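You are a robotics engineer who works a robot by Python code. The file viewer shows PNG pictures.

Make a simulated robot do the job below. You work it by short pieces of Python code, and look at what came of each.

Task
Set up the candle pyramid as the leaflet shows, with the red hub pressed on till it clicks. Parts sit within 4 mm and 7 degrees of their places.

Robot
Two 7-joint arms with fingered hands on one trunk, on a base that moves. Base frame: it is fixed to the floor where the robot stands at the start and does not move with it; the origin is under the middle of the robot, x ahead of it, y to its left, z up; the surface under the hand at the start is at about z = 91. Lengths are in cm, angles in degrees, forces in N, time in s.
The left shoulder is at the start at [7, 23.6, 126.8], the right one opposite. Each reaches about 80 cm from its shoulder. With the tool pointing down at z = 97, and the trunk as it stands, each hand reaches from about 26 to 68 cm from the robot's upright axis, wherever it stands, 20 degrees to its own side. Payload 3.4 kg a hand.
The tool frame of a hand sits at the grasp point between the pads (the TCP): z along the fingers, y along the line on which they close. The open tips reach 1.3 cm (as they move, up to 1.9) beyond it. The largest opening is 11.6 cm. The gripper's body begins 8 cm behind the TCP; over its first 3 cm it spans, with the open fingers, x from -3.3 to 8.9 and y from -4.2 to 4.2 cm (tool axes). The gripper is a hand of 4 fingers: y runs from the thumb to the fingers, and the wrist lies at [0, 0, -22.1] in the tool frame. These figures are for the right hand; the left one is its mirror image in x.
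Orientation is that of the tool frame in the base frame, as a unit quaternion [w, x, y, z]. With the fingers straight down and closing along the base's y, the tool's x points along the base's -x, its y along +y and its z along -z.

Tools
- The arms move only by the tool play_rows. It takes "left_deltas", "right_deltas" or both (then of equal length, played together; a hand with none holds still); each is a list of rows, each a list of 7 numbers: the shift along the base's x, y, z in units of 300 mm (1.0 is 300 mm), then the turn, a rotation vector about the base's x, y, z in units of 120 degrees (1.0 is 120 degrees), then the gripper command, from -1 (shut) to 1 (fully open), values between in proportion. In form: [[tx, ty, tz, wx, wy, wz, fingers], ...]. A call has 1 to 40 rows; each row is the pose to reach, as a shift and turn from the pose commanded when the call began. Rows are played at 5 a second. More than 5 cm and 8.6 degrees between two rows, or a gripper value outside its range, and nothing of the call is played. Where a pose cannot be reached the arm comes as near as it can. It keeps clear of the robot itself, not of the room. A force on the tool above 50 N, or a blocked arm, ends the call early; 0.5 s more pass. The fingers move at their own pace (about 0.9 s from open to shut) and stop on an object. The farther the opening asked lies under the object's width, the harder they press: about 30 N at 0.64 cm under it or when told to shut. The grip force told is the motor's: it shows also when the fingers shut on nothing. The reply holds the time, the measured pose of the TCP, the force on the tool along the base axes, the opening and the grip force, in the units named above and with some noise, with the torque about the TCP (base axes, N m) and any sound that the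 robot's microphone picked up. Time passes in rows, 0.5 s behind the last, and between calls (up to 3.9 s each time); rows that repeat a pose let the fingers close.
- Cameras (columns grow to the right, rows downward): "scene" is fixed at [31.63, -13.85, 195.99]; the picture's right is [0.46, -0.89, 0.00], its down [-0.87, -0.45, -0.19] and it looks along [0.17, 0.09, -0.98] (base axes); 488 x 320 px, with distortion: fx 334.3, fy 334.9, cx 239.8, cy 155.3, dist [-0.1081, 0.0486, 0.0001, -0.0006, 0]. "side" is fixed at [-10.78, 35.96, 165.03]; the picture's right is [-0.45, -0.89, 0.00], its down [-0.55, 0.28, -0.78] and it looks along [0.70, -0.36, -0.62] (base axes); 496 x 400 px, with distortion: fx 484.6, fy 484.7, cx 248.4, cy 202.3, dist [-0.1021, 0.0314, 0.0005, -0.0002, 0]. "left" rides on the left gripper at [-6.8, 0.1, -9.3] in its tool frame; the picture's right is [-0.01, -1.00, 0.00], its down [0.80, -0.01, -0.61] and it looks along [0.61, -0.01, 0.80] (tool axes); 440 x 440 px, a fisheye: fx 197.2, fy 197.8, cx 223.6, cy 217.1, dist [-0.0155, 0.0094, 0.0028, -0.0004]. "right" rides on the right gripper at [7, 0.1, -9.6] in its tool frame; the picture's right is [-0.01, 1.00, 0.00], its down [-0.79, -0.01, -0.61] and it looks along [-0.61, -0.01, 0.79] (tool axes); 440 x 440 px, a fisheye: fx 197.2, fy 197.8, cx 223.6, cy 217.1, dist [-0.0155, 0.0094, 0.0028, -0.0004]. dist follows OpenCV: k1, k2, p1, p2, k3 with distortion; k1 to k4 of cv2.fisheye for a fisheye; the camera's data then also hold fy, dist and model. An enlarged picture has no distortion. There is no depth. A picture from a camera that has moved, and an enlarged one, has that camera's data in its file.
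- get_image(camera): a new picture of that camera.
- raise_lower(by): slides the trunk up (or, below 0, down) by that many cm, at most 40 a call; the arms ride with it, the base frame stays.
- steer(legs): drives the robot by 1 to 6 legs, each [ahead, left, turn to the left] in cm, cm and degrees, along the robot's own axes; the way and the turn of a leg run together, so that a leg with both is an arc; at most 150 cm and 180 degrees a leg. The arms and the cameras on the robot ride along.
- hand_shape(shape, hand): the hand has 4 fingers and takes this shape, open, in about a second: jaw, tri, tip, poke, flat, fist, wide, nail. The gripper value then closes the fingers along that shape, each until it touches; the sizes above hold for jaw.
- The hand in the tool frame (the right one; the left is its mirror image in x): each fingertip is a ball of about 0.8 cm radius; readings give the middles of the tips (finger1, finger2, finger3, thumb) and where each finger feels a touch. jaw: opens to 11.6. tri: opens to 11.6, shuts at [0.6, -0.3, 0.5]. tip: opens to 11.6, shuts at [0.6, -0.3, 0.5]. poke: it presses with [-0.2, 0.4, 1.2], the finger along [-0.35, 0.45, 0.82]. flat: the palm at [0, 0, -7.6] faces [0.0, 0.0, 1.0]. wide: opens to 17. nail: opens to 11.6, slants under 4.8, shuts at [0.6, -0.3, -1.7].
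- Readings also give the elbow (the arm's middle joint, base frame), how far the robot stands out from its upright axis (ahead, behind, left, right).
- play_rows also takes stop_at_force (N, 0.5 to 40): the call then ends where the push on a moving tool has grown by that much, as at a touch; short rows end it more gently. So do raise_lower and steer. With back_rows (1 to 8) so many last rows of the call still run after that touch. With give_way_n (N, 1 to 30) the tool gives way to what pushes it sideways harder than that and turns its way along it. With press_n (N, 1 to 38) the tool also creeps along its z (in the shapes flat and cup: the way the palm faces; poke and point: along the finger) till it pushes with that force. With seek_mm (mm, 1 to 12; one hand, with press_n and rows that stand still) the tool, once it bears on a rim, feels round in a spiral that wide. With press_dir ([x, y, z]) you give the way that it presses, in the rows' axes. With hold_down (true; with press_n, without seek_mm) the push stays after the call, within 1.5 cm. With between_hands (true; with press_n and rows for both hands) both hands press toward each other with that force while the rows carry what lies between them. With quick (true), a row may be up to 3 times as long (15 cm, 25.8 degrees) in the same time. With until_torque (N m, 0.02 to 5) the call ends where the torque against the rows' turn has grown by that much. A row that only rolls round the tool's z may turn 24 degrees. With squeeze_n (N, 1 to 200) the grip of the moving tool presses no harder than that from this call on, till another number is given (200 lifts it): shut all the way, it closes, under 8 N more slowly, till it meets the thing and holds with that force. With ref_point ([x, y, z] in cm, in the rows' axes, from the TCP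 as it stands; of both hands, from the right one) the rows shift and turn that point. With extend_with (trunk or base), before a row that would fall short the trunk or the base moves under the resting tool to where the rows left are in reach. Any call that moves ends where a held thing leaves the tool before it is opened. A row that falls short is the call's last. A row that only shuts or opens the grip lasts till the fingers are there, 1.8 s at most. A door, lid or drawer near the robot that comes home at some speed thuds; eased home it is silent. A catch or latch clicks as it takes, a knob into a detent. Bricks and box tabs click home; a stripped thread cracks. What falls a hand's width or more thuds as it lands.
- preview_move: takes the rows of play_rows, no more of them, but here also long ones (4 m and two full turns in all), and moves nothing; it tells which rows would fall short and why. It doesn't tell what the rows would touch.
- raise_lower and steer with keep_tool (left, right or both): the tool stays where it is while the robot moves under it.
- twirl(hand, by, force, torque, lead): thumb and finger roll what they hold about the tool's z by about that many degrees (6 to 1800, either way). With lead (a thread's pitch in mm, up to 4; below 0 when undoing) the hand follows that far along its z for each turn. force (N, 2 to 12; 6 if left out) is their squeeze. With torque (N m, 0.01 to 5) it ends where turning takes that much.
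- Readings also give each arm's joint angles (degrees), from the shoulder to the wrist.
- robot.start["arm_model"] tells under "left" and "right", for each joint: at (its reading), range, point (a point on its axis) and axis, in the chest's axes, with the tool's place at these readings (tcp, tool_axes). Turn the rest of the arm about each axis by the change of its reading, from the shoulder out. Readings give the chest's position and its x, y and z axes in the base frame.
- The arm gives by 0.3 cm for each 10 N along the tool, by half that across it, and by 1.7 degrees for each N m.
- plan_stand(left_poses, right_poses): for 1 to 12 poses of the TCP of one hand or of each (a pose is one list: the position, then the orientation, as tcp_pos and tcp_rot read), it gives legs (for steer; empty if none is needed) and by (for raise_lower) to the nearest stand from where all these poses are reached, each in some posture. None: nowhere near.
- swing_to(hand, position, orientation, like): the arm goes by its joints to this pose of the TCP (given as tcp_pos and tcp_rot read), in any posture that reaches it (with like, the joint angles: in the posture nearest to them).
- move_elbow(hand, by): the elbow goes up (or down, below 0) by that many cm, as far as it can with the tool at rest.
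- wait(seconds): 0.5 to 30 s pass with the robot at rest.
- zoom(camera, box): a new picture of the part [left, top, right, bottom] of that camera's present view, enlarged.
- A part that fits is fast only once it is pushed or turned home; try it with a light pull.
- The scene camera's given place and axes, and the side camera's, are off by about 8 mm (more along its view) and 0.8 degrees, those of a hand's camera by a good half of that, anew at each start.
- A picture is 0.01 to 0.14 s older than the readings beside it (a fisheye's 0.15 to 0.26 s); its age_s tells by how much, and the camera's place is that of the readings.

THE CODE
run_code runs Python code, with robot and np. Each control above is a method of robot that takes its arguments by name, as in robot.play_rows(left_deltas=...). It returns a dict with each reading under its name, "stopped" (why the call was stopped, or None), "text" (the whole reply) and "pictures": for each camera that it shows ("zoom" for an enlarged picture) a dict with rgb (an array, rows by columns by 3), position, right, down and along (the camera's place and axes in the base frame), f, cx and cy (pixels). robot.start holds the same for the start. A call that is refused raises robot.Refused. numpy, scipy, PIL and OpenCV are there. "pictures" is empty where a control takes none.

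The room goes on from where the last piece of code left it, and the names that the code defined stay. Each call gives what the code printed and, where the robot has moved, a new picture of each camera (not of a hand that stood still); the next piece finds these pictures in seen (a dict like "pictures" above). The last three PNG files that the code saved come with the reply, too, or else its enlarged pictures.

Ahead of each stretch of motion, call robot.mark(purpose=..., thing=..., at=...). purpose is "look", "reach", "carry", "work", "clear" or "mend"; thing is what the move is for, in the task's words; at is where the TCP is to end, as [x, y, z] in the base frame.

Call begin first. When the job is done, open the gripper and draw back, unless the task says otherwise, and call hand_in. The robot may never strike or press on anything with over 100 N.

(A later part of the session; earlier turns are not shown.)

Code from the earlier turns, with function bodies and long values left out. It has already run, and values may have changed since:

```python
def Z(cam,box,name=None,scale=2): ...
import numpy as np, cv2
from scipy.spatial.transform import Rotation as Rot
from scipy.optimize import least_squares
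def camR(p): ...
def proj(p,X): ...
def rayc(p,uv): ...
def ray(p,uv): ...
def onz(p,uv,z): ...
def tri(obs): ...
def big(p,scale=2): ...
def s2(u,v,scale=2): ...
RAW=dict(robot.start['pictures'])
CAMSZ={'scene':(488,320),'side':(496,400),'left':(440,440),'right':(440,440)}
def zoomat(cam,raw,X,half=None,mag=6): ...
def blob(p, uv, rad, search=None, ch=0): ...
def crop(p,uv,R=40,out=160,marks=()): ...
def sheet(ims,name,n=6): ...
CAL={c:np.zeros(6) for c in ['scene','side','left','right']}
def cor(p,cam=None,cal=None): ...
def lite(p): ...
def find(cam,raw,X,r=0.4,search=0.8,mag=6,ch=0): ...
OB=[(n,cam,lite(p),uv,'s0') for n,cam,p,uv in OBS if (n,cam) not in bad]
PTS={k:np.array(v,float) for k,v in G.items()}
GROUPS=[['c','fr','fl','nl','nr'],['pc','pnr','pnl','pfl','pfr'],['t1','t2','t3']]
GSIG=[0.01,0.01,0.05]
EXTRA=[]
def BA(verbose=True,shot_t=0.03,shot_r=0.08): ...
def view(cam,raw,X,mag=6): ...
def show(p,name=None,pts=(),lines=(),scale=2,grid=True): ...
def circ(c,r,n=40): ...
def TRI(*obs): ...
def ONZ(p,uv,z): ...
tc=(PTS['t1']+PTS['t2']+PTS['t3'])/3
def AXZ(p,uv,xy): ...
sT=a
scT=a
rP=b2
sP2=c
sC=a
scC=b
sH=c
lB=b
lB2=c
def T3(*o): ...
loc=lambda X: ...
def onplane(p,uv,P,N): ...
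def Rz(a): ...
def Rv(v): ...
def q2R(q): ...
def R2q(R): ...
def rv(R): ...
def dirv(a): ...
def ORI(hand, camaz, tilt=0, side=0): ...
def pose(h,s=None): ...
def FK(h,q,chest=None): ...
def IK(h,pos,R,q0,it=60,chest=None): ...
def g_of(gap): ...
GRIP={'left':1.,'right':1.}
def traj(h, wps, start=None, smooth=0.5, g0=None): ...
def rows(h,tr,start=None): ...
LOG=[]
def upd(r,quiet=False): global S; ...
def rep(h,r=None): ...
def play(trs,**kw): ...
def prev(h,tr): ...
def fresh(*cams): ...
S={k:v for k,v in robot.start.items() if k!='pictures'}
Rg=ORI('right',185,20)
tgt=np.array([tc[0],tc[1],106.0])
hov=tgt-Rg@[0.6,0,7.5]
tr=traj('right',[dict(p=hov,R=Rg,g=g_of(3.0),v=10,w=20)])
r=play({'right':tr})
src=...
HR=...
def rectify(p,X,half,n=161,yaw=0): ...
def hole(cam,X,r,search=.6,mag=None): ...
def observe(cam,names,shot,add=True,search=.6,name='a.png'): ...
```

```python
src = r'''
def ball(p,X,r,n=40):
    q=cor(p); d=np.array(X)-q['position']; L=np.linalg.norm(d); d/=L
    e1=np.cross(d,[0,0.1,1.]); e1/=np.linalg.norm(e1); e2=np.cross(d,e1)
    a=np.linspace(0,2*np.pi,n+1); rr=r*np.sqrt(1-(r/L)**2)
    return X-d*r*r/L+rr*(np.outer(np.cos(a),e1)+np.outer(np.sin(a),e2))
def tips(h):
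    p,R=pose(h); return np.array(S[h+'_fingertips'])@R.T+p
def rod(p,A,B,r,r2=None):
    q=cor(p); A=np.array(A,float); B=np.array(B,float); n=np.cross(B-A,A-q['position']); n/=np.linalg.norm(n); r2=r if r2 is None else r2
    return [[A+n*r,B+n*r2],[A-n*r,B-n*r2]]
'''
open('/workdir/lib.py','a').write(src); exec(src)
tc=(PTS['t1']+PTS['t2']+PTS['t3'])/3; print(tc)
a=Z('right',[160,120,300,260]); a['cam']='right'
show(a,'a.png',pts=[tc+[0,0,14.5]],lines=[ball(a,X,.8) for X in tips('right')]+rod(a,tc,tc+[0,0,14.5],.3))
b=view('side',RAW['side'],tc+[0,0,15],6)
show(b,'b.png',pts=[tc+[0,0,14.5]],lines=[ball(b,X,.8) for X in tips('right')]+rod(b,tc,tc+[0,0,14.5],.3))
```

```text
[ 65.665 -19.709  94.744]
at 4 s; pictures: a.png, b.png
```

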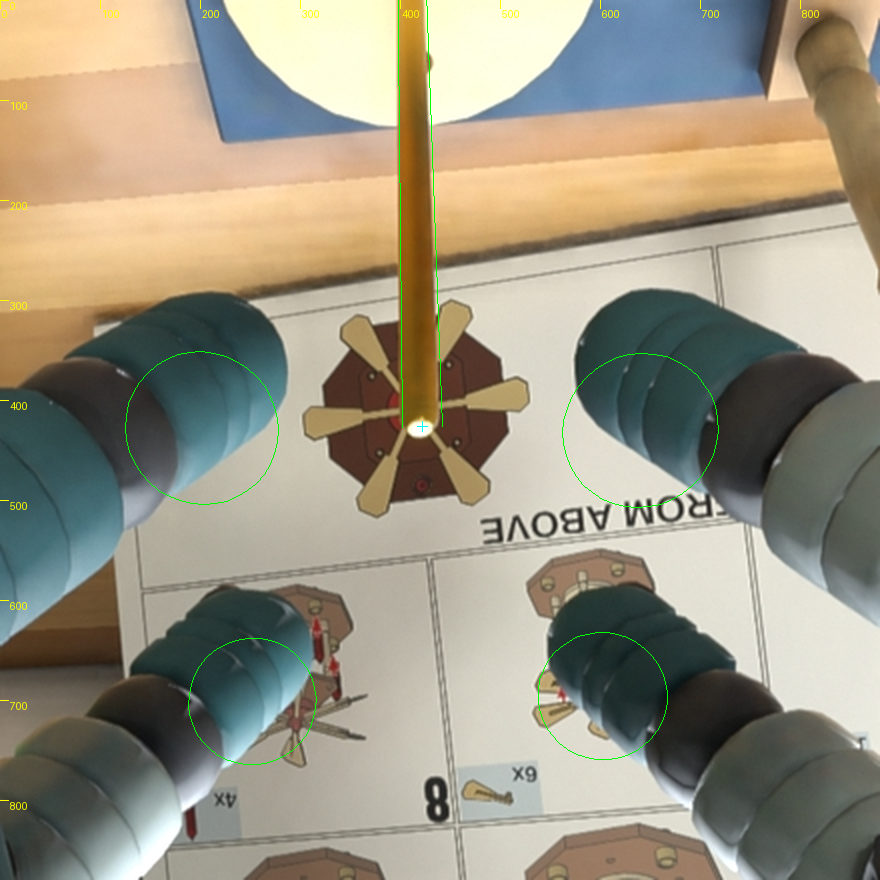

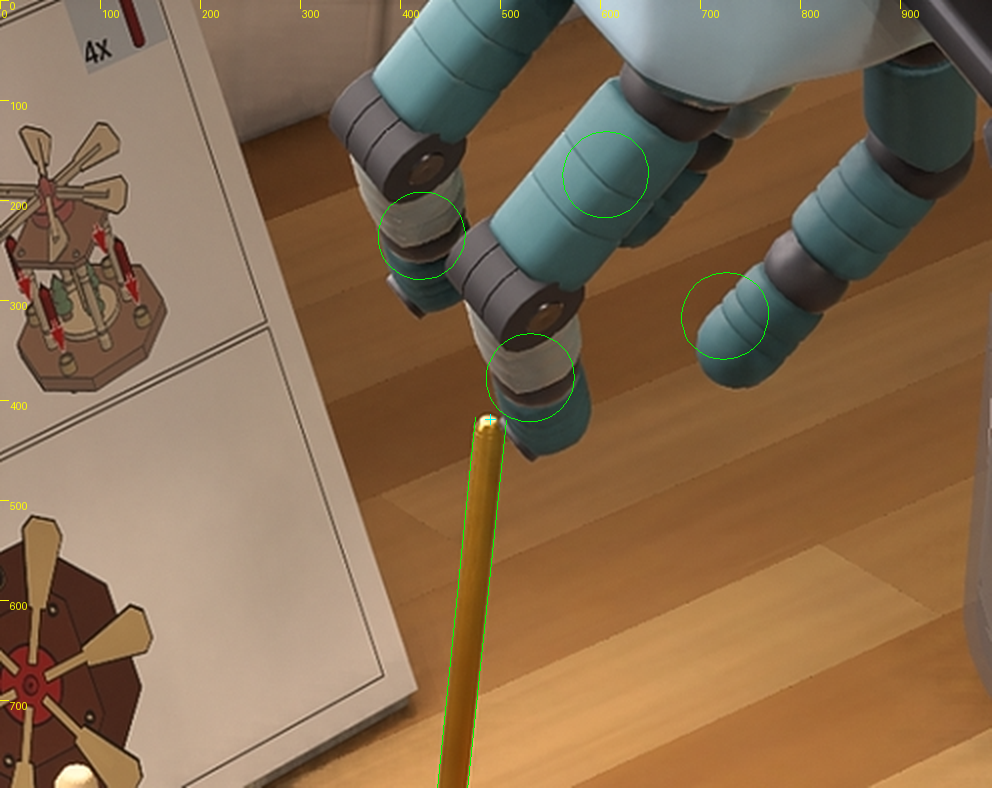

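```python
rz1=a; sz1=b
a=Z('left',[90,150,360,270]); a['cam']='left'; lz1=a
show(a,'a.png',lines=[ball(a,X,.8) for X in tips('left')])
b=Z('side',[120,165,230,255]); b['cam']='side'; sz2=b
show(b,'b.png',lines=[ball(b,X,.8) for X in tips('left')])
c=Z('scene',[110,50,200,140]); c['cam']='scene'; cz2=c
show(c,'c.png',lines=[ball(c,X,.8) for X in tips('left')])
```

```text
at 4 s; pictures: a.png, b.png, c.png
```

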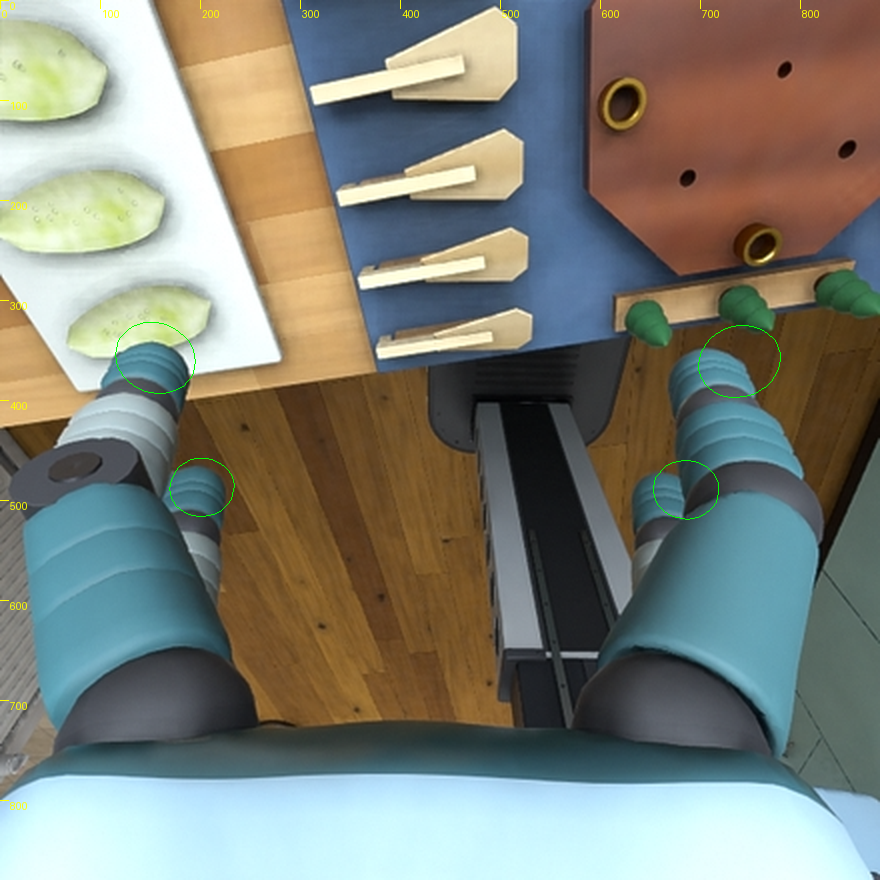

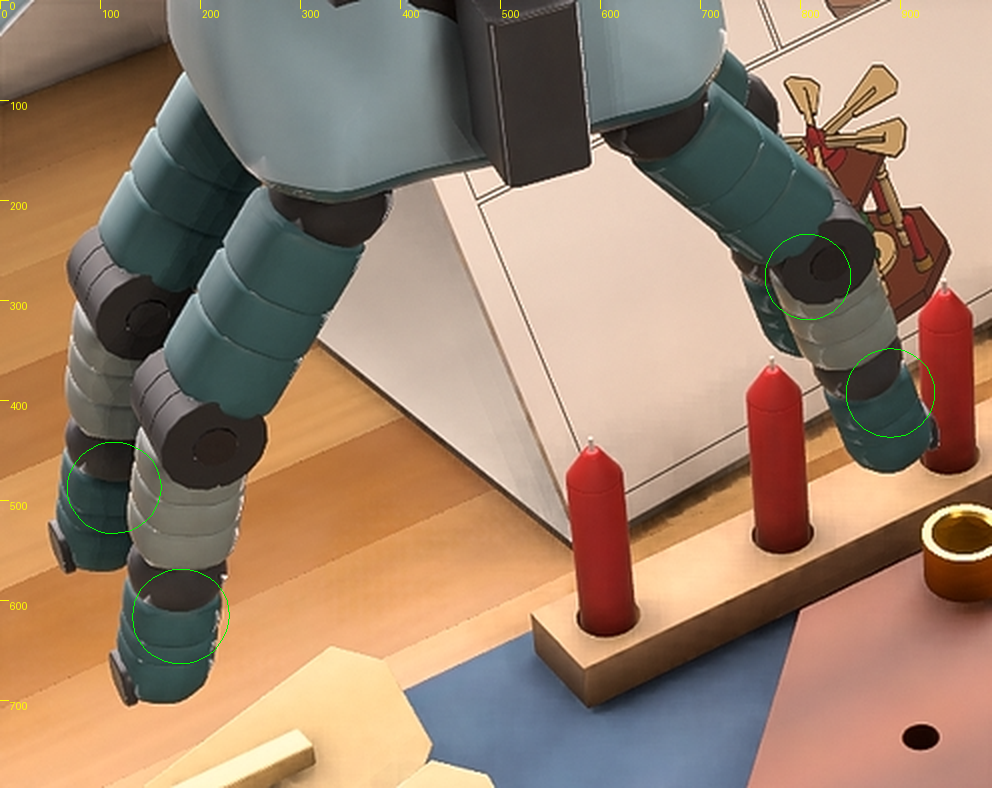

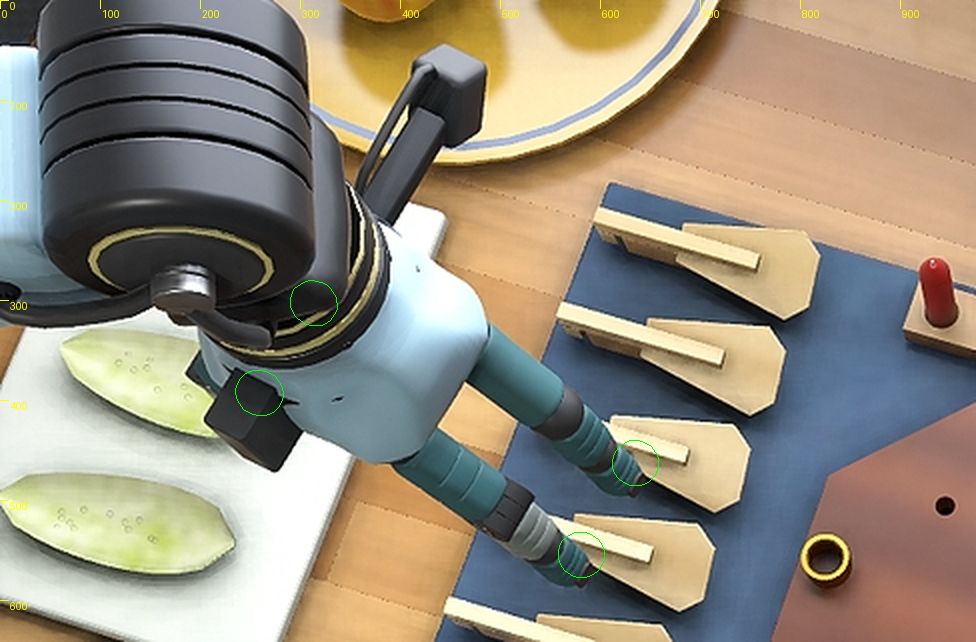

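```python
TR=tips('right'); TL=tips('left')
def addtip(n,X,obs,shot):
    PTS[n]=np.array(X); EXTRA.append((n,np.array(X),0.06))
    for p,uv in obs: OB.append((n,p['cam'],lite(p),s2(*uv),shot if p['cam']!='left' or shot!='s1' else 's0',0.04))
addtip('r1a',TR[0],[(rz1,(652,366)),(sz1,(547,411))],'s1')
addtip('r2a',TR[1],[(rz1,(611,648))],'s1')
addtip('r3a',TR[2],[(rz1,(249,651))],'s1')
addtip('r4a',TR[3],[(rz1,(210,369)),(sz1,(741,344))],'s1')
addtip('l1a',TL[0],[(lz1,(146,378)),(sz2,(104,526))],'s1l')
addtip('l2a',TL[1],[(lz1,(193,494)),(sz2,(168,655))],'s1l')
addtip('l3a',TL[2],[(lz1,(665,501)),(sz2,(884,427)),(cz2,(565,565))],'s1l')
addtip('l4a',TL[3],[(lz1,(710,385)),(cz2,(618,473))],'s1l')
BA(shot_t=0.05)
print([PTS[n]-X for n,X,s in EXTRA])
tc=(PTS['t1']+PTS['t2']+PTS['t3'])/3; print(tc)
show(rz1,'a.png',pts=[tc+[0,0,14.5]],lines=[ball(rz1,X,.8) for X in tips('right')]+rod(rz1,tc,tc+[0,0,14.5],.3))
show(sz1,'b.png',pts=[tc+[0,0,14.5]],lines=[ball(sz1,X,.8) for X in tips('right')]+rod(sz1,tc,tc+[0,0,14.5],.3))
show(sz2,'c.png',lines=[ball(sz2,X,.8) for X in tips('left')])
```

```text
scene [ 0.109 -0.009  1.549  0.432 -0.439 -0.084] +- [0.262 0.218 0.13  0.135 0.155 0.079]
side [ 0.031  0.078  0.662  0.012  0.057 -0.45 ] +- [0.16  0.129 0.155 0.082 0.1   0.078]
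left [ 0.265  0.068 -1.211  0.355 -0.261 -0.246] +- [0.058 0.07  0.072 0.152 0.113 0.11 ]
right [-0.446  0.568  0.005 -0.271  0.081 -0.073] +- [0.067 0.068 0.076 0.136 0.102 0.088]
c [53.198  2.32  94.465] +- [0.055 0.037 0.061]
fl [56.579  7.187 94.462] +- [0.058 0.04  0.062]
fr [58.076 -1.07  94.465] +- [0.057 0.037 0.061]
l1a [ 46.828  26.619 116.317] +- [0.047 0.043 0.044]
l2a [ 43.142  26.559 116.291] +- [0.05  0.042 0.047]
l3a [ 43.177  13.366 116.35 ] +- [0.04  0.037 0.041]
l4a [ 46.904  13.364 116.407] +- [0.042 0.042 0.054]
nl [48.328  5.697 94.456] +- [0.055 0.038 0.062]
nr [49.812 -2.564 94.467] +- [0.053 0.037 0.061]
pc [ 50.012 -22.222  94.126] +- [0.061 0.05  0.069]
pfl [ 53.384 -17.347  94.122] +- [0.059 0.043 0.068]
pfr [ 54.888 -25.616  94.127] +- [0.065 0.051 0.069]
pnl [ 45.129 -18.829  94.123] +- [0.058 0.049 0.068]
pnr [ 46.624 -27.107  94.128] +- [0.063 0.057 0.07 ]
r1a [ 62.004 -17.856 112.512] +- [0.047 0.039 0.044]
r2a [ 65.425 -17.549 113.815] +- [0.055 0.044 0.048]
r3a [ 65.855 -21.956 113.82 ] +- [0.058 0.044 0.05 ]
r4a [ 62.441 -22.397 112.487] +- [0.049 0.045 0.048]
t1 [ 65.376 -22.415  95.138] +- [0.076 0.049 0.08 ]
t2 [ 69.097 -19.287  95.11 ] +- [0.083 0.049 0.082]
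t3 [ 64.515 -17.642  95.142] +- [0.069 0.043 0.084]
rms 0.011063687113770768
('left', 's0') [-0.008  0.006 -0.039  0.028 -0.027 -0.003]
('left', 's1l') [ 0.015 -0.004  0.026 -0.006  0.01  -0.013]
('right', 's0') [-0.087  0.074 -0.068 -0.016  0.037 -0.018]
('right', 's1') [ 0.067 -0.055  0.068 -0.001 -0.031  0.013]
[array([-0.02 , -0.025, -0.022]), array([-0.015, -0.012, -0.031]), array([-0.025, -0.03 , -0.04 ]), array([0.003, 0.045, 0.042]), array([-0.057,  0.006,  0.011]), array([ 0.066, -0.007, -0.053]), array([0.035, 0.01 , 0.016]), array([-0.038,  0.04 ,  0.061])]
[ 66.33  -19.781  95.13 ]
at 4 s; pictures: a.png, b.png, c.png
```

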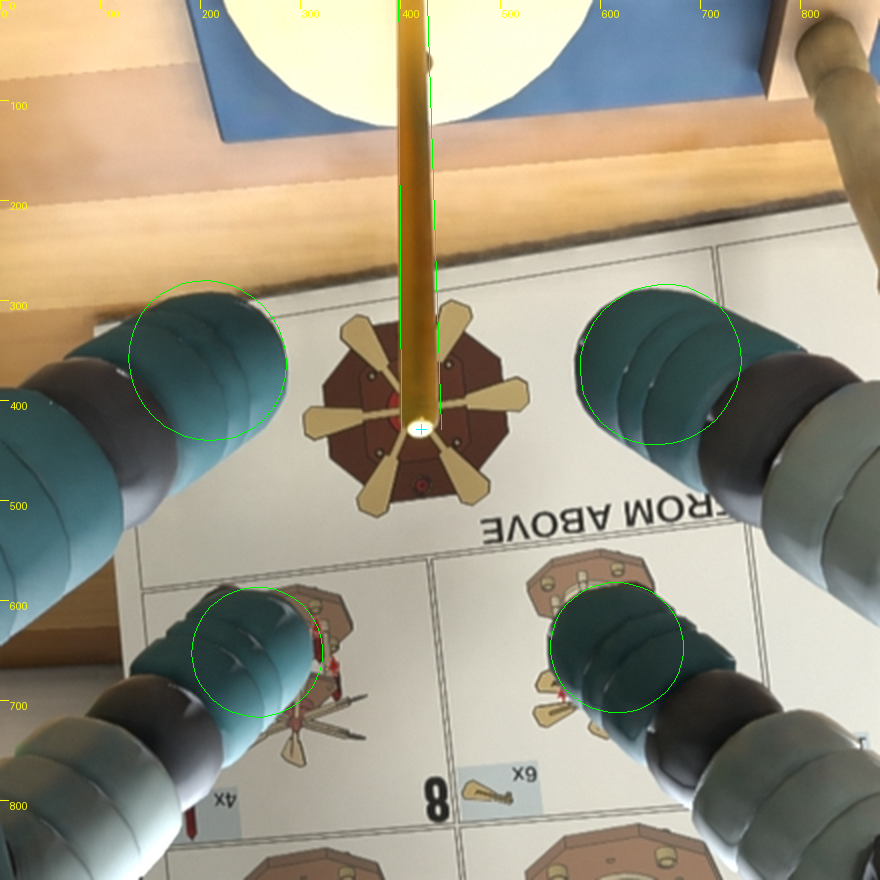

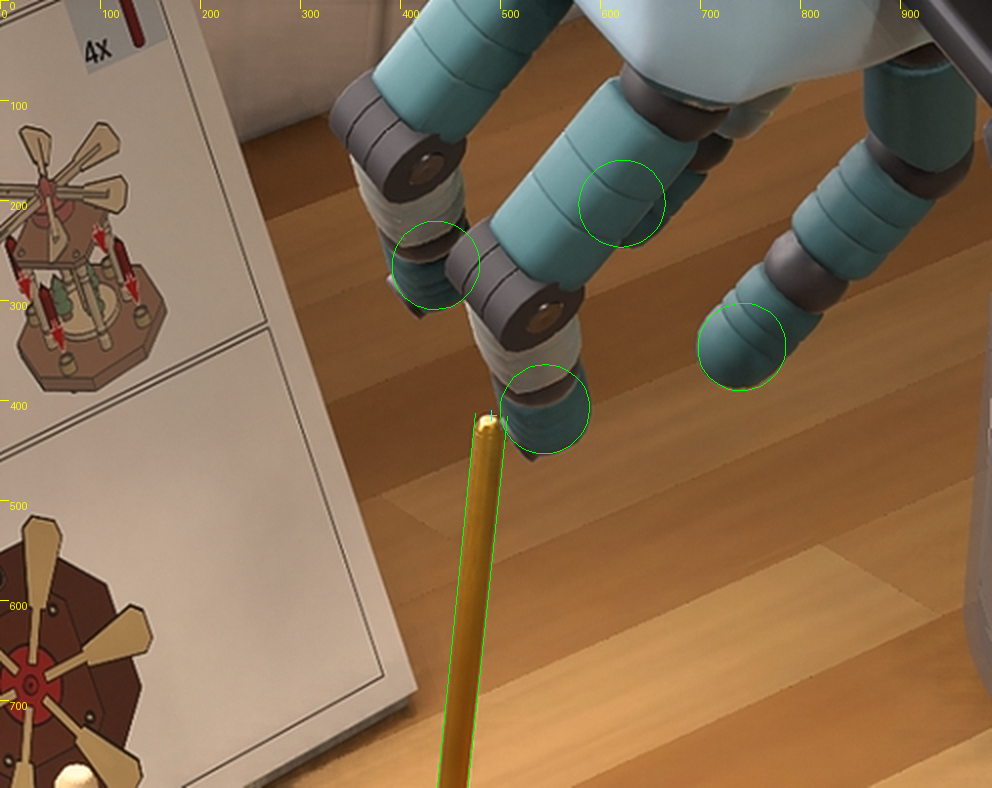

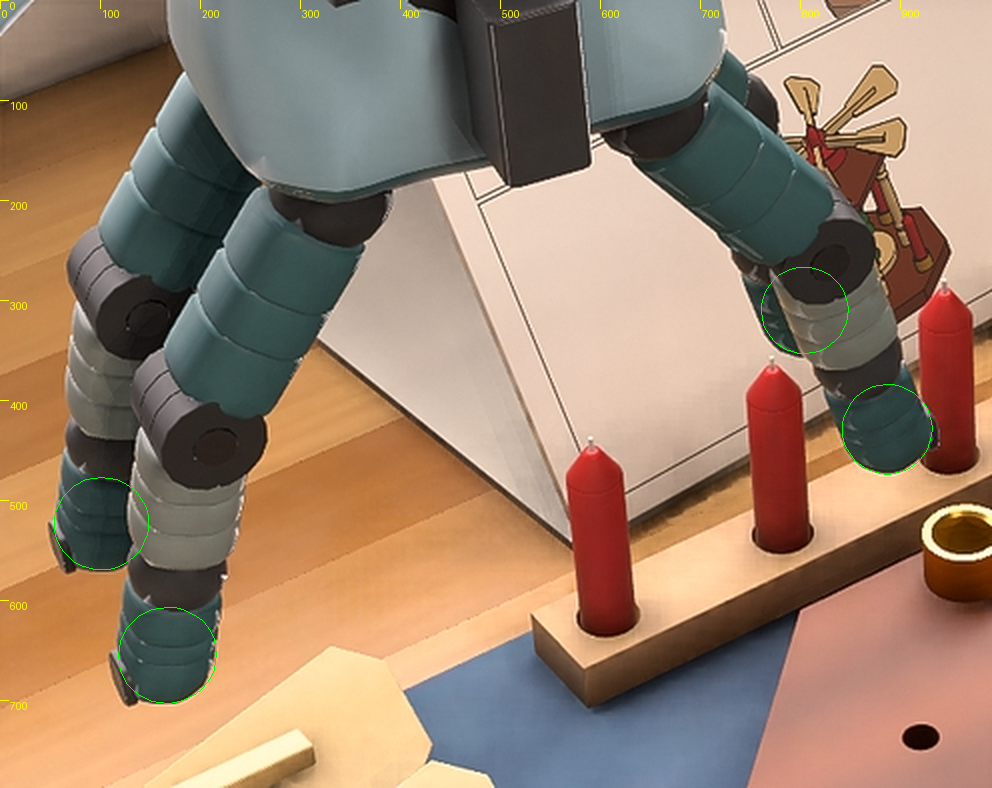

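```python
def addpt(n,obs,sig=0.03):
    PTS[n]=TRI(*obs)[0]
    for p,uv in obs: OB.append((n,p['cam'],lite(p),s2(*uv),'s0',sig))
for n,a_,b_ in [('treeL',(338,421),(258,260)),('treeM',(632,249),(491,332)),('treeR',(908,87),(727,406)),('un',(461,213),(547,196))]: addpt(n,[(sT,a_),(scT,b_)])
for n,a_,b_ in [('P1',(676,302),(367,470)),('P2',(560,218),(372,630)),('P3',(451,142),(378,759)),('P4',(346,68),(380,862))]: addpt(n,[(sP2,a_),(rP,b_)],0.05)
for n,a_,b_ in [('K1',(217,364),(245,169)),('K2',(381,291),(406,215)),('K3',(537,223),(567,262)),('K4',(686,155),(731,309)),('uf',(555,446),(427,421))]: addpt(n,[(sC,a_),(scC,b_)])
addpt('hubtip',[(sH,(429,269)),(rP,(297,113))])
for n in ['treeL','treeM','treeR','un','uf','P1','P2','P3','P4','K1','K2','K3','K4','hubtip']: print(n,PTS[n])
ZMAT=91.57+0.62
PA=np.array([1.82,-0.06,0.45])
tgt=np.array([tc[0],tc[1],106.3])
robot.mark(purpose='reach',thing='turntable spindle',at=list(tgt-Rg@PA))
tr=traj('right',[dict(p=tgt-Rg@PA,R=Rg,g=g_of(2.2),v=7)])
prev('right',tr)
r=play({'right':tr}); print(tgt-Rg@PA,R2q(Rg))
```

```text
treeL [40.057  5.942 98.31 ]
treeM [41.113  0.054 98.352]
treeR [42.165 -5.854 98.389]
un [45.031  0.824 95.833]
uf [61.328  3.782 95.959]
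P1 [ 55.092 -11.251 105.72 ]
P2 [ 59.591 -10.455 105.763]
P3 [ 64.073  -9.621 105.764]
P4 [ 68.618  -8.829 105.693]
K1 [64.978 11.977 99.19 ]
K2 [65.92   6.853 99.195]
K3 [66.837  1.754 99.17 ]
K4 [67.781 -3.384 99.213]
hubtip [ 47.921 -12.505  96.744]
8 rows; every row is in reach
t 5.7 stopped: None
  tcp_pos [67.85, -19.47, 107.25];  tcp_rot [0.172, -0.04, 0.984, 0.007]
  contact_force [0.1, 0.6, -0.1];  wrist_torque [0.04, -0.01, -0.02];  finger_gap 2.32;  gripper_force 0.0
  fingertips [[1.91, 1.9, 0.5], [-1.91, 1.87, 0.53], [-1.94, -1.91, 0.49], [1.91, -1.9, 0.45]]
  joint angles [93.6, 27.0, -93.9, 58.4, -95.3, 72.0, 118.0]
  | right joints allow a turn about the tool's z of: [50.0, -290.0]
[ 67.875 -19.586 107.345] [np.float64(0.1734829030790772), np.float64(-0.04295671085902565), np.float64(0.9838704342468719), np.float64(0.007574427126938478)]
at 6 s; pictures: scene, right, side
```

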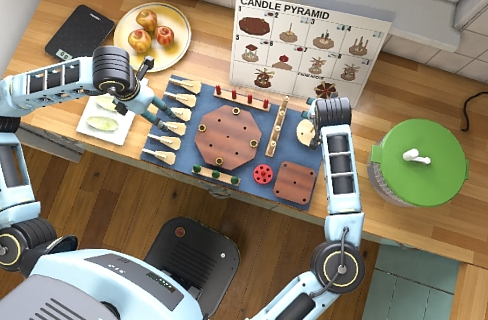

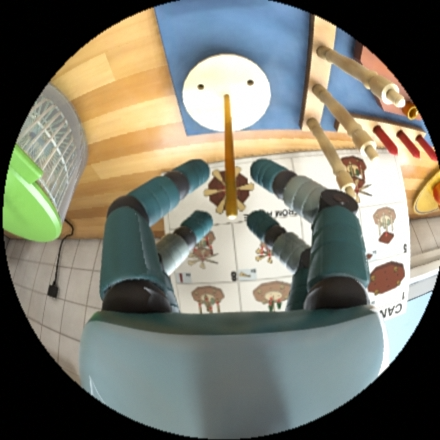

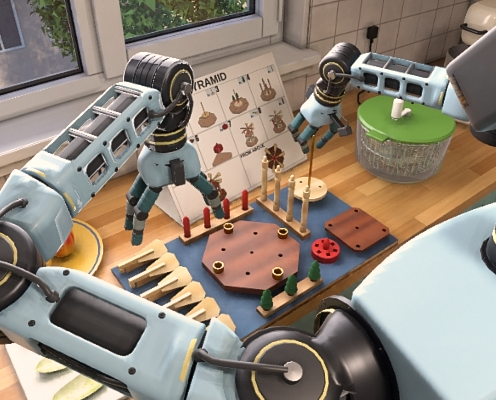

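```python
fresh()
observe('right',['t1','t3','fr','c','fl'],'s2',name=None)
a=Z('right',[175,120,285,230]); a['cam']='right'
show(a,'a.png',pts=[tc+[0,0,14.5],tgt],lines=[ball(a,X,.8) for X in tips('right')]+rod(a,tc,tc+[0,0,14.5],.3))
b=view('side',RAW['side'],tc+[0,0,13],6)
show(b,'b.png',pts=[tc+[0,0,14.5]],lines=[ball(b,X,.8) for X in tips('right')]+rod(b,tc,tc+[0,0,14.5],.3))
T=tips('right'); print((T[0]+T[3])/2,tgt)
```

```text
t1 right [ 0.093 -0.048] [0.636 0.659] True
t3 right [ 0.103 -0.112] [0.651 0.668] True
fr right [ 0.161 -0.219] [0.859 0.868] True
[ 66.22  -19.603 106.155] [ 66.33  -19.781 106.3  ]
at 6 s; pictures: a.png, b.png
```

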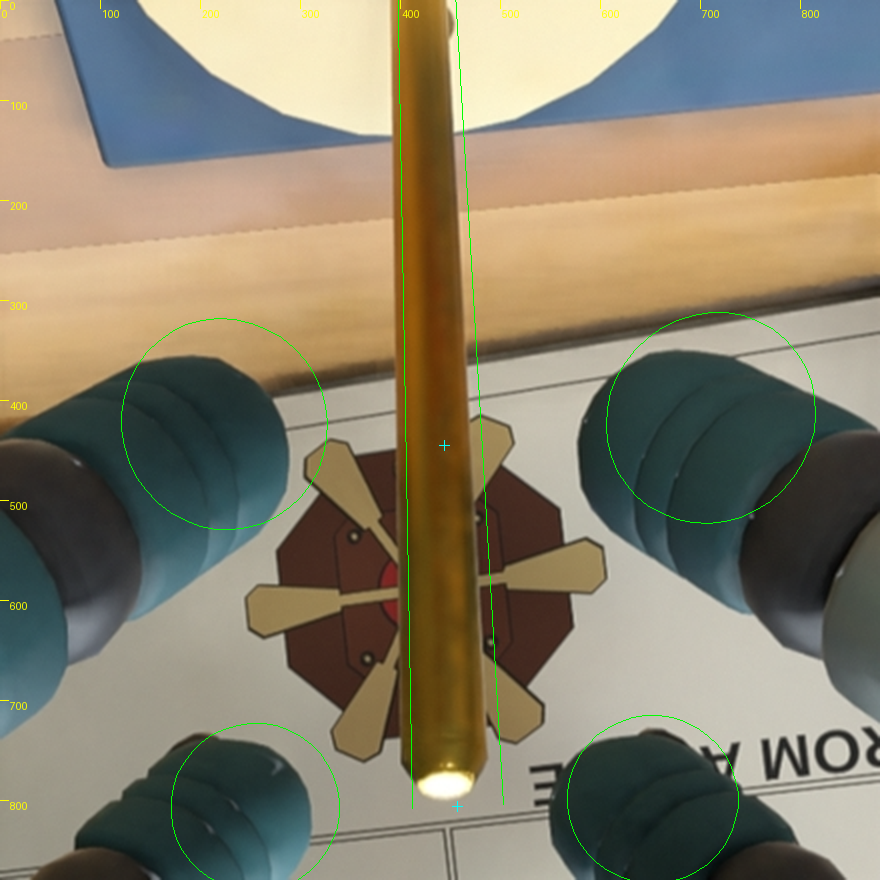

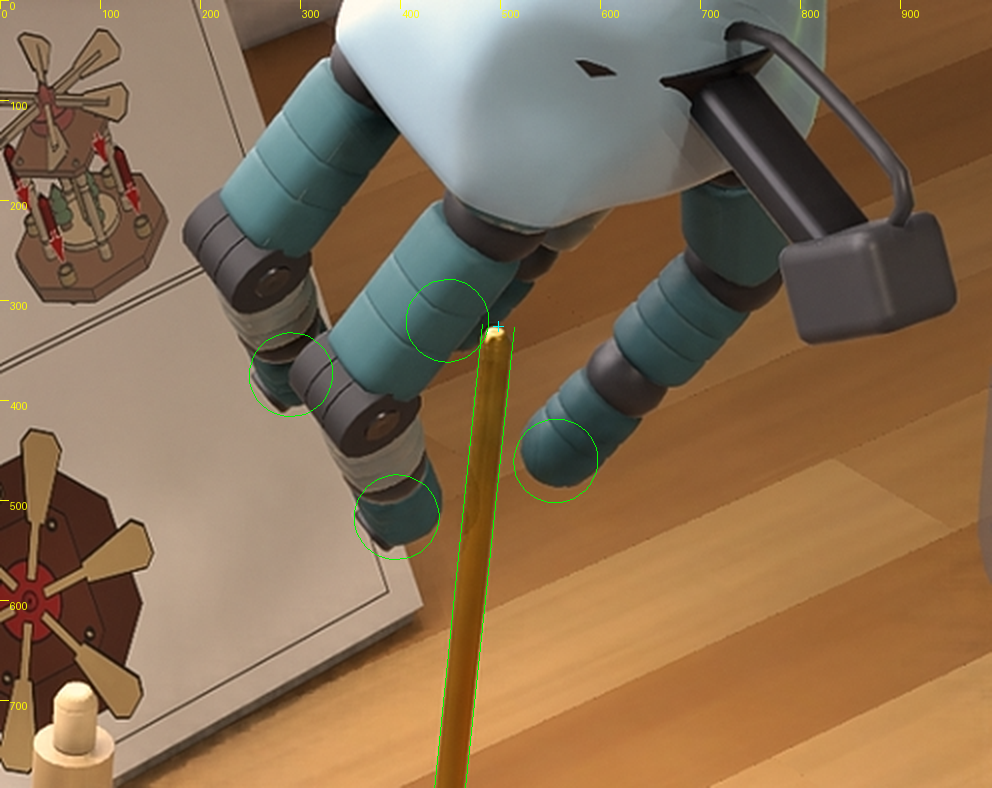

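```python
cams=[robot.start['pictures']['right'],rz1,a]
sts=[robot.start,LOG[1],LOG[2]]
for c,s in zip(cams,sts):
    p,R=pose('right',s); print(R.T@(c['position']-p),rv(R.T@camR(c)), FK('right',s['right_joint angles'],s['chest position'])[0]-p, s['chest position'])
p,R=pose('left',robot.start); c=robot.start['pictures']['left']; print(R.T@(c['position']-p),rv(R.T@camR(c)))
print(r['pictures'].keys(), [ (k,v['position']) for k,v in r['pictures'].items()], RAW['right']['position'], seen['right']['position'])
print(r['text'])
```

```text
[ 6.929  0.08  -9.726] [-29.061 -29.509  87.047] [-0.201 -0.041  0.323] [0.51, 0.08, 126.85]
[ 6.909  0.014 -9.612] [-29.019 -29.336  87.025] [-0.238 -0.038  0.096] [0.51, 0.06, 126.85]
[ 6.805 -0.187 -9.597] [-29.158 -29.255  87.039] [-0.144 -0.024  0.254] [0.53, 0.07, 126.85]
[-6.772  0.166 -9.334] [-29.062  29.428 -86.964]
dict_keys([]) [] [ 58.24 -20.44 113.97] [ 58.24 -20.44 113.97]
time: 5.7
left_tcp_pos: [45.03, 19.97, 116.82]
left_tcp_rot: [-0.001, -0.001, 1.0, 0.0]
left_contact_force: [-0.1, -1.0, 0.2]
left_wrist_torque: [-0.01, 0.0, -0.02]
left_finger_gap: 11.61
left_gripper_force: 0.1
left_shape: jaw
left_fingertips: [[-1.86, 6.65, 0.51], [1.95, 6.61, 0.48], [1.91, -6.6, 0.49], [-1.89, -6.64, 0.47]]
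left_joint angles: [103.4, 50.7, -84.5, 105.0, -77.5, 102.9, -33.7]
left_elbow: [26.0, 43.24, 131.75]
right_tcp_pos: [67.85, -19.47, 107.25]
right_tcp_rot: [0.172, -0.04, 0.984, 0.007]
right_contact_force: [0.1, 0.6, -0.1]
right_wrist_torque: [0.04, -0.01, -0.02]
right_finger_gap: 2.32
right_gripper_force: 0.0
right_shape: tri
right_fingertips: [[1.91, 1.9, 0.5], [-1.91, 1.87, 0.53], [-1.94, -1.91, 0.49], [1.91, -1.9, 0.45]]
right_joint angles: [93.6, 27.0, -93.9, 58.4, -95.3, 72.0, 118.0]
right_elbow: [32.87, -33.66, 128.52]
right joints allow a turn about the tool's z of: [50.0, -290.0]
trunk travel left (down, up): [-77.5, 16.5]
robot x, y, heading: [-0.52, -0.13, 0.3]
stands out: [71.1, 26.3, 49.6, 40.0]
chest position: [0.53, 0.07, 126.85]
chest axes: [[1.0, 0.0, -0.0033], [0.0, 1.0, -0.0002], [0.0033, 0.0002, 1.0]]
at 6 s; pictures: none, as the robot has not moved
```

```python
r=upd(robot.wait(seconds=0.5)); rep('right'); fresh('right')
c=RAW['right']; p,R=pose('right'); print(c['position'],R.T@(c['position']-p),rv(R.T@camR(c)))
```

```text
t 6.2 stopped: None
  tcp_pos [67.85, -19.44, 107.24];  tcp_rot [0.172, -0.04, 0.984, 0.007]
  contact_force [0.7, 0.6, -0.7];  wrist_torque [-0.01, 0.01, -0.02];  finger_gap 2.31;  gripper_force 0.0
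  fingertips [[1.91, 1.9, 0.5], [-1.91, 1.87, 0.53], [-1.94, -1.91, 0.49], [1.91, -1.9, 0.45]]
  joint angles [93.6, 27.0, -93.9, 58.5, -95.4, 72.0, 118.1]
  | left_mean force: [0.24, 0.18, -0.14]
  | right_mean force: [-0.15, -0.04, 0.22]
[ 58.24 -20.42 113.95] [ 6.809 -0.197 -9.588] [-29.171 -29.285  87.021]
at 6 s; pictures: scene, side
```

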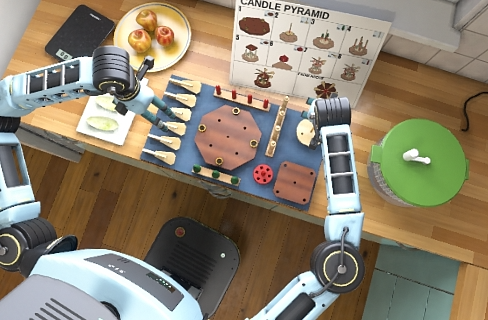

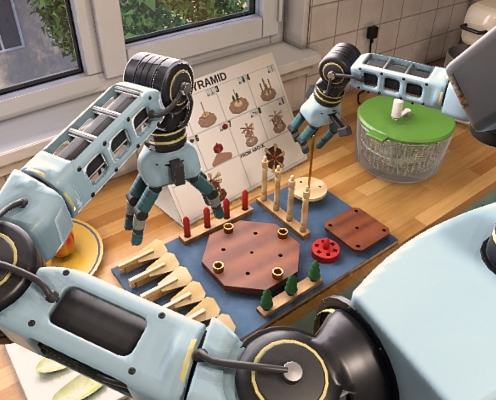

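```python
src = r'''
def _orth(r,d,a):
    U,_,Vt=np.linalg.svd(np.array([r,d,a],float).T); return U@Vt
MOUNT={'right':(np.array([7,.1,-9.6]),Rv([-29.08,-29.37,87.04])),'left':(np.array([-6.8,.1,-9.3]),Rv([-29.06,29.43,-86.96]))}
FIX={c:(np.array(robot.start['pictures'][c]['position']),camR(robot.start['pictures'][c])) for c in('scene','side')}
SH={}; CUR={}; O2=[]
def rdpose(h,s=None):
    s=s or S; return np.array(s[h+'_tcp_pos'],float),q2R(s[h+'_tcp_rot'])
def campose2tool(h,p):
    R=camR(p)@MOUNT[h][1].T; return p['position']-R@MOUNT[h][0],R
def fuse(L):
    wt=np.array([1/l[2]**2 for l in L]); wr=np.array([1/l[3]**2 for l in L])
    p=sum(w*l[0] for w,l in zip(wt,L))/wt.sum(); R=Rot.from_matrix([l[1] for l in L]).mean(wr).as_matrix()
    return p,R,wt.sum()**-.5,wr.sum()**-.5
def newshot(h,s,pic,extra=None):
    L=[(*rdpose(h,s),.1,.2),(*campose2tool(h,pic),.1,.2)]+([extra] if extra else [])
    p,R,st,sr=fuse(L); k='%s%d'%(h[0],len(SH)); SH[k]=dict(h=h,p0=p,R0=R,st=st,sr=sr,p=p,R=R); CUR[h]=k; return k
def pose(h,s=None):
    k=SH[CUR[h]]; return k['p'].copy(),k['R'].copy()
def cor(p,cam=None,cal=None):
    cam=cam or p['cam']; c=CAL[cam]
    if cam in FIX: t,R=FIX[cam]
    else:
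        k=SH[p.get('shot',CUR[cam])]; t=k['p']+k['R']@MOUNT[cam][0]; R=k['R']@MOUNT[cam][1]
    q=dict(p); q['position']=t+R@c[:3]; q['right'],q['down'],q['along']=(R@Rv(c[3:])).T
    return q
def tag(p,cam):
    p['cam']=cam
    if cam in CUR: p['shot']=CUR[cam]
    return p
def view(cam,raw,X,mag=6): return tag(zoomat(cam,cor(raw,cam),np.array(X,float),mag=mag),cam)
def V(cam,X,mag=6): return view(cam,RAW[cam],X,mag)
def ZB(cam,box): return tag(robot.zoom(camera=cam,box=box)['pictures']['zoom'],cam)
def tiploc(h,gap=None):
    y=(S[h+'_finger_gap'] if gap is None else gap)/2+.8; s=1 if h=='right' else -1
    return np.array([[1.9*s,y,.5],[-1.9*s,y,.5],[-1.9*s,-y,.5],[1.9*s,-y,.5]])
def tips(h,gap=None):
    p,R=pose(h); return tiploc(h,gap)@R.T+p
def addobs(n,p,uv,sig=.012): O2.append(dict(n=n,cam=p['cam'],shot=p.get('shot'),d=rayc(p,uv),sig=sig))
def addtip(shot,loc,p,uv,sig=.05): O2.append(dict(n=None,tshot=shot,loc=np.array(loc),cam=p['cam'],shot=p.get('shot'),d=rayc(p,uv),sig=sig))
def BA(verbose=True):
    cams=['scene','side','left','right']
    names=sorted({o['n'] for o in O2 if o['n']}); shots=sorted({o['shot'] for o in O2 if o['shot']}|{o['tshot'] for o in O2 if not o['n']})
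    nP=3*len(names)
    x0=np.concatenate([CAL[c] for c in cams]+[PTS[n] for n in names]+[np.r_[SH[k]['p']-SH[k]['p0'],rv(SH[k]['R']@SH[k]['R0'].T)] for k in shots])
    ci=np.array([cams.index(o['cam']) for o in O2]); ist=np.array([o['n'] is None for o in O2])
    pi=np.array([names.index(o['n']) if o['n'] else 0 for o in O2]); ti=np.array([0 if o['n'] else shots.index(o['tshot']) for o in O2])
    loc=np.array([np.zeros(3) if o['n'] else o['loc'] for o in O2]); si=np.array([shots.index(o['shot']) if o['shot'] else len(shots) for o in O2])
    ds=np.array([o['d'] for o in O2]); sg=np.array([o['sig'] for o in O2])
    e1=np.cross(ds,[0,1,0.]); e1/=np.linalg.norm(e1,axis=1)[:,None]; e2=np.cross(ds,e1)
    Mt=np.array([(FIX.get(c) or MOUNT[c])[0] for c in cams]); MR=np.array([(FIX.get(c) or MOUNT[c])[1] for c in cams])
    p0=np.array([SH[k]['p0'] for k in shots]); Rs0=np.array([SH[k]['R0'] for k in shots]); ss=np.array([[SH[k]['st']]*3+[SH[k]['sr']]*3 for k in shots])
    def f(x,full=False):
        C=x[:24].reshape(4,6); P=x[24:24+nP].reshape(-1,3); D=x[24+nP:].reshape(-1,6)
        tp=np.vstack([p0+D[:,:3],np.zeros(3)]); tR=np.concatenate([Rv(D[:,3:])@Rs0,np.eye(3)[None]])
        mt=Mt+np.einsum('nij,nj->ni',MR,C[:,:3]); mR=MR@Rv(C[:,3:])
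        X=np.where(ist[:,None],tp[ti]+np.einsum('nij,nj->ni',tR[ti],loc),P[pi])
        v=np.einsum('nji,nj->ni',tR[si],X-tp[si]); v=np.einsum('nji,nj->ni',mR[ci],v-mt[ci])
        r=np.stack([(v*e1).sum(1),(v*e2).sum(1)],1)
        if full: return r
        out=[(r/sg[:,None]).ravel(),(C[:2]/[.8,.8,1.5,.6,.6,.6]).ravel(),(C[2:]/[.5,.5,.8,.4,.4,.4]).ravel(),(D/ss).ravel()]
        for g,s in zip(GROUPS,GSIG):
            z=np.array([P[names.index(n),2] for n in g if n in names])
            if len(z): out.append((z-z.mean())/s)
        return np.concatenate(out)
    s=least_squares(f,x0,loss='soft_l1',f_scale=2.,max_nfev=60); x=s.x; sd=np.sqrt(np.diag(np.linalg.pinv(s.jac.T@s.jac)))
    for i,c in enumerate(cams):
        CAL[c]=x[6*i:6*i+6]; print(c,CAL[c],'+-',sd[6*i:6*i+6])
    for i,n in enumerate(names):
        PTS[n]=x[24+3*i:27+3*i]
        if verbose or n=='c': print(n,PTS[n],'+-',sd[24+3*i:27+3*i])
    for k,v in zip(shots,x[24+nP:].reshape(-1,6)):
        SH[k]['p']=SH[k]['p0']+v[:3]; SH[k]['R']=Rv(v[3:])@SH[k]['R0']
        if verbose: print(k,v)
    r=f(x,True); print('rms',np.sqrt((r**2).mean()))
    for o,rr in zip(O2,r):
        if np.linalg.norm(rr)>4*o['sig']: print('  res',o['n'],o['cam'],o['shot'],rr)
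def pnp(h):
    k=SH[CUR[h]]; ob=[o for o in O2 if o['shot']==CUR[h] and o['n']]
    if not ob: return
    def f(v):
        k['p']=k['p0']+v[:3]; k['R']=Rv(v[3:])@k['R0']; q=cor({},h); R=camR(q)
        return np.concatenate([np.cross(R.T@(PTS[o['n']]-q['position']),o['d'])/(o['sig']*1.5) for o in ob]+[v[:3]/k['st'],v[3:]/k['sr']])
    s=least_squares(f,np.zeros(6),loss='soft_l1',f_scale=2.); r=f(s.x); print('pnp',h,len(ob),s.x,'max res %.1f'%np.abs(r[:-6]).max())
def observe(cam,names,add=True,search=.6,name=None,verbose=True):
    ims=[]
    for n in names:
        h=hole(cam,PTS[n],HR[n],search)
        if h is None: continue
        if verbose and h['ok']: print(' ',n,cam,(h['X']-PTS[n])[:2],h['ax']*2)
        cv2.putText(h['im'],n,(2,12),0,.45,(255,255,0)); ims.append(h['im'])
        if h['ok'] and add: addobs(n,h['p'],h['uv'])
    if ims and name: sheet(ims,name,7)
    if cam in CUR and add: pnp(cam)
def play(trs,**kw):
    n=max(len(t) for t in trs.values()); trs={h:list(t)+[t[-1]]*(n-len(t)) for h,t in trs.items()}
    st={h:pose(h) for h in trs}
    for i in range(0,n,40):
        a={h+'_deltas':rows(h,t[i:i+40],start=t[i-1][:2] if i else st[h]) for h,t in trs.items()}
        r=upd(robot.play_rows(**a,**kw))
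        if r['stopped']: break
    fresh()
    for h,t in trs.items():
        GRIP[h]=t[-1][2]; ex=None
        if not r['stopped'] and 'press_n' not in kw and 'give_way_n' not in kw:
            d=np.linalg.norm(t[-1][0]-st[h][0]); ex=(t[-1][0],t[-1][1],.05+min(d,10)*.005,.15+min(d,10)*.02)
            if np.linalg.norm(rdpose(h)[0]-t[-1][0])>.5: ex=None
        newshot(h,S,RAW[h],ex); rep(h,r); p,R=pose(h); print('  est',p,'aim',t[-1][0],'rot err',rv(R@t[-1][1].T))
    return r
def resync(h):
    fresh(); p,R=pose(h); newshot(h,S,RAW[h])
'''
open('/workdir/lib.py','a').write(src)
oldOB=OB; a_s2=a; b_s2=b
exec(src)
kl=newshot('left',robot.start,robot.start['pictures']['left'])
k0=newshot('right',robot.start,robot.start['pictures']['right']); k1=newshot('right',LOG[1],rz1); k2=newshot('right',LOG[2],a_s2)
mp={'s0':k0,'s1':k1,'s2':k2}
for o in oldOB:
    if o[0][0] in 'lr' and o[0].endswith('a'): continue
    O2.append(dict(n=o[0],cam=o[1],shot=(kl if o[1]=='left' else mp[o[4]] if o[1]=='right' else None),d=rayc(o[2],o[3]),sig=o[5] if len(o)>5 else .012))
rz1['shot']=k1; a_s2['shot']=k2; lz1['shot']=kl; rP['shot']=k0; lB['shot']=kl; lB2['shot']=kl
L=tiploc('right',2.94)
for i,p,uv in [(0,rz1,(652,366)),(0,sz1,(547,411)),(1,rz1,(611,648)),(2,rz1,(249,651)),(3,rz1,(210,369)),(3,sz1,(741,344))]: addtip(k1,L[i],p,s2(*uv))
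L=tiploc('right',2.3)
for i,p,uv in [(0,a_s2,(681,455)),(3,a_s2,(185,460)),(1,a_s2,(636,816)),(2,a_s2,(226,822)),(0,b_s2,(398,507)),(3,b_s2,(563,445))]: addtip(k2,L[i],p,s2(*uv))
L=tiploc('left',11.61)
for i,p,uv in [(0,lz1,(146,378)),(0,sz2,(104,526)),(1,lz1,(193,494)),(1,sz2,(168,655)),(2,lz1,(665,501)),(2,sz2,(884,427)),(2,cz2,(565,565)),(3,lz1,(710,385)),(3,cz2,(618,473))]: addtip(kl,L[i],p,s2(*uv))
BA()
tc=(PTS['t1']+PTS['t2']+PTS['t3'])/3; print(tc)
T=tips('right'); print('pinch',(T[0]+T[3])/2)
show(a_s2,'a.png',pts=[tc+[0,0,14.45]],lines=[ball(a_s2,X,.8) for X in tips('right')]+rod(a_s2,tc,tc+[0,0,14.4],.3))
show(b_s2,'b.png',pts=[tc+[0,0,14.45]],lines=[ball(b_s2,X,.8) for X in tips('right')]+rod(b_s2,tc,tc+[0,0,14.4],.3))
```

```text
scene [ 0.189 -0.045  1.689  0.417 -0.541  0.082] +- [0.246 0.208 0.167 0.126 0.141 0.102]
side [-0.119 -0.01   0.756 -0.093  0.116 -0.302] +- [0.177 0.136 0.186 0.079 0.102 0.087]
left [ 0.262  0.077 -1.241  0.363 -0.486 -0.22 ] +- [0.045 0.053 0.053 0.172 0.139 0.14 ]
right [-0.446  0.519  0.024 -0.246  0.08   0.133] +- [0.033 0.036 0.054 0.146 0.124 0.115]
K1 [64.99 12.02 99.12] +- [0.074 0.065 0.086]
K2 [65.919  6.897 99.114] +- [0.071 0.06  0.085]
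K3 [66.823  1.8   99.077] +- [0.071 0.057 0.085]
K4 [67.754 -3.338 99.108] +- [0.071 0.055 0.086]
P1 [ 55.134 -11.235 105.541] +- [0.073 0.059 0.093]
P2 [ 59.653 -10.449 105.583] +- [0.081 0.059 0.095]
P3 [ 64.148  -9.622 105.589] +- [0.089 0.059 0.096]
P4 [ 68.701  -8.839 105.525] +- [0.101 0.061 0.099]
c [53.187  2.408 94.392] +- [0.057 0.051 0.07 ]
fl [56.58   7.267 94.394] +- [0.06  0.055 0.071]
fr [58.054 -0.993 94.387] +- [0.057 0.049 0.07 ]
hubtip [ 47.917 -12.452  96.584] +- [0.061 0.056 0.082]
nl [48.328  5.798 94.387] +- [0.06  0.056 0.071]
nr [49.79  -2.464 94.392] +- [0.055 0.05  0.07 ]
pc [ 49.946 -22.112  94.003] +- [0.062 0.058 0.076]
pfl [ 53.327 -17.248  94.002] +- [0.059 0.052 0.074]
pfr [ 54.807 -25.51   94.002] +- [0.066 0.06  0.076]
pnl [ 45.075 -18.712  94.001] +- [0.061 0.059 0.075]
pnr [ 46.549 -26.983  94.002] +- [0.067 0.067 0.077]
t1 [ 65.294 -22.339  95.003] +- [0.072 0.056 0.08 ]
t2 [ 69.025 -19.227  94.971] +- [0.077 0.055 0.082]
t3 [ 64.457 -17.573  94.997] +- [0.066 0.051 0.085]
treeL [40.067  6.054 98.257] +- [0.07  0.064 0.085]
treeM [41.108  0.166 98.285] +- [0.065 0.061 0.084]
treeR [42.146 -5.74  98.308] +- [0.063 0.059 0.084]
uf [61.318  3.847 95.878] +- [0.069 0.057 0.088]
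un [45.023  0.931 95.765] +- [0.065 0.058 0.087]
l0 [ 0.006  0.049 -0.02  -0.004 -0.069  0.016]
r1 [ 0.067 -0.089  0.074  0.038 -0.015  0.052]
r2 [-0.011  0.04  -0.156 -0.029 -0.074 -0.063]
r3 [-0.066 -0.009  0.071 -0.003  0.128  0.041]
rms 0.02236681466924972
[ 66.259 -19.713  94.99 ]
pinch [ 66.271 -19.735 106.24 ]
at 6 s; pictures: a.png, b.png
```

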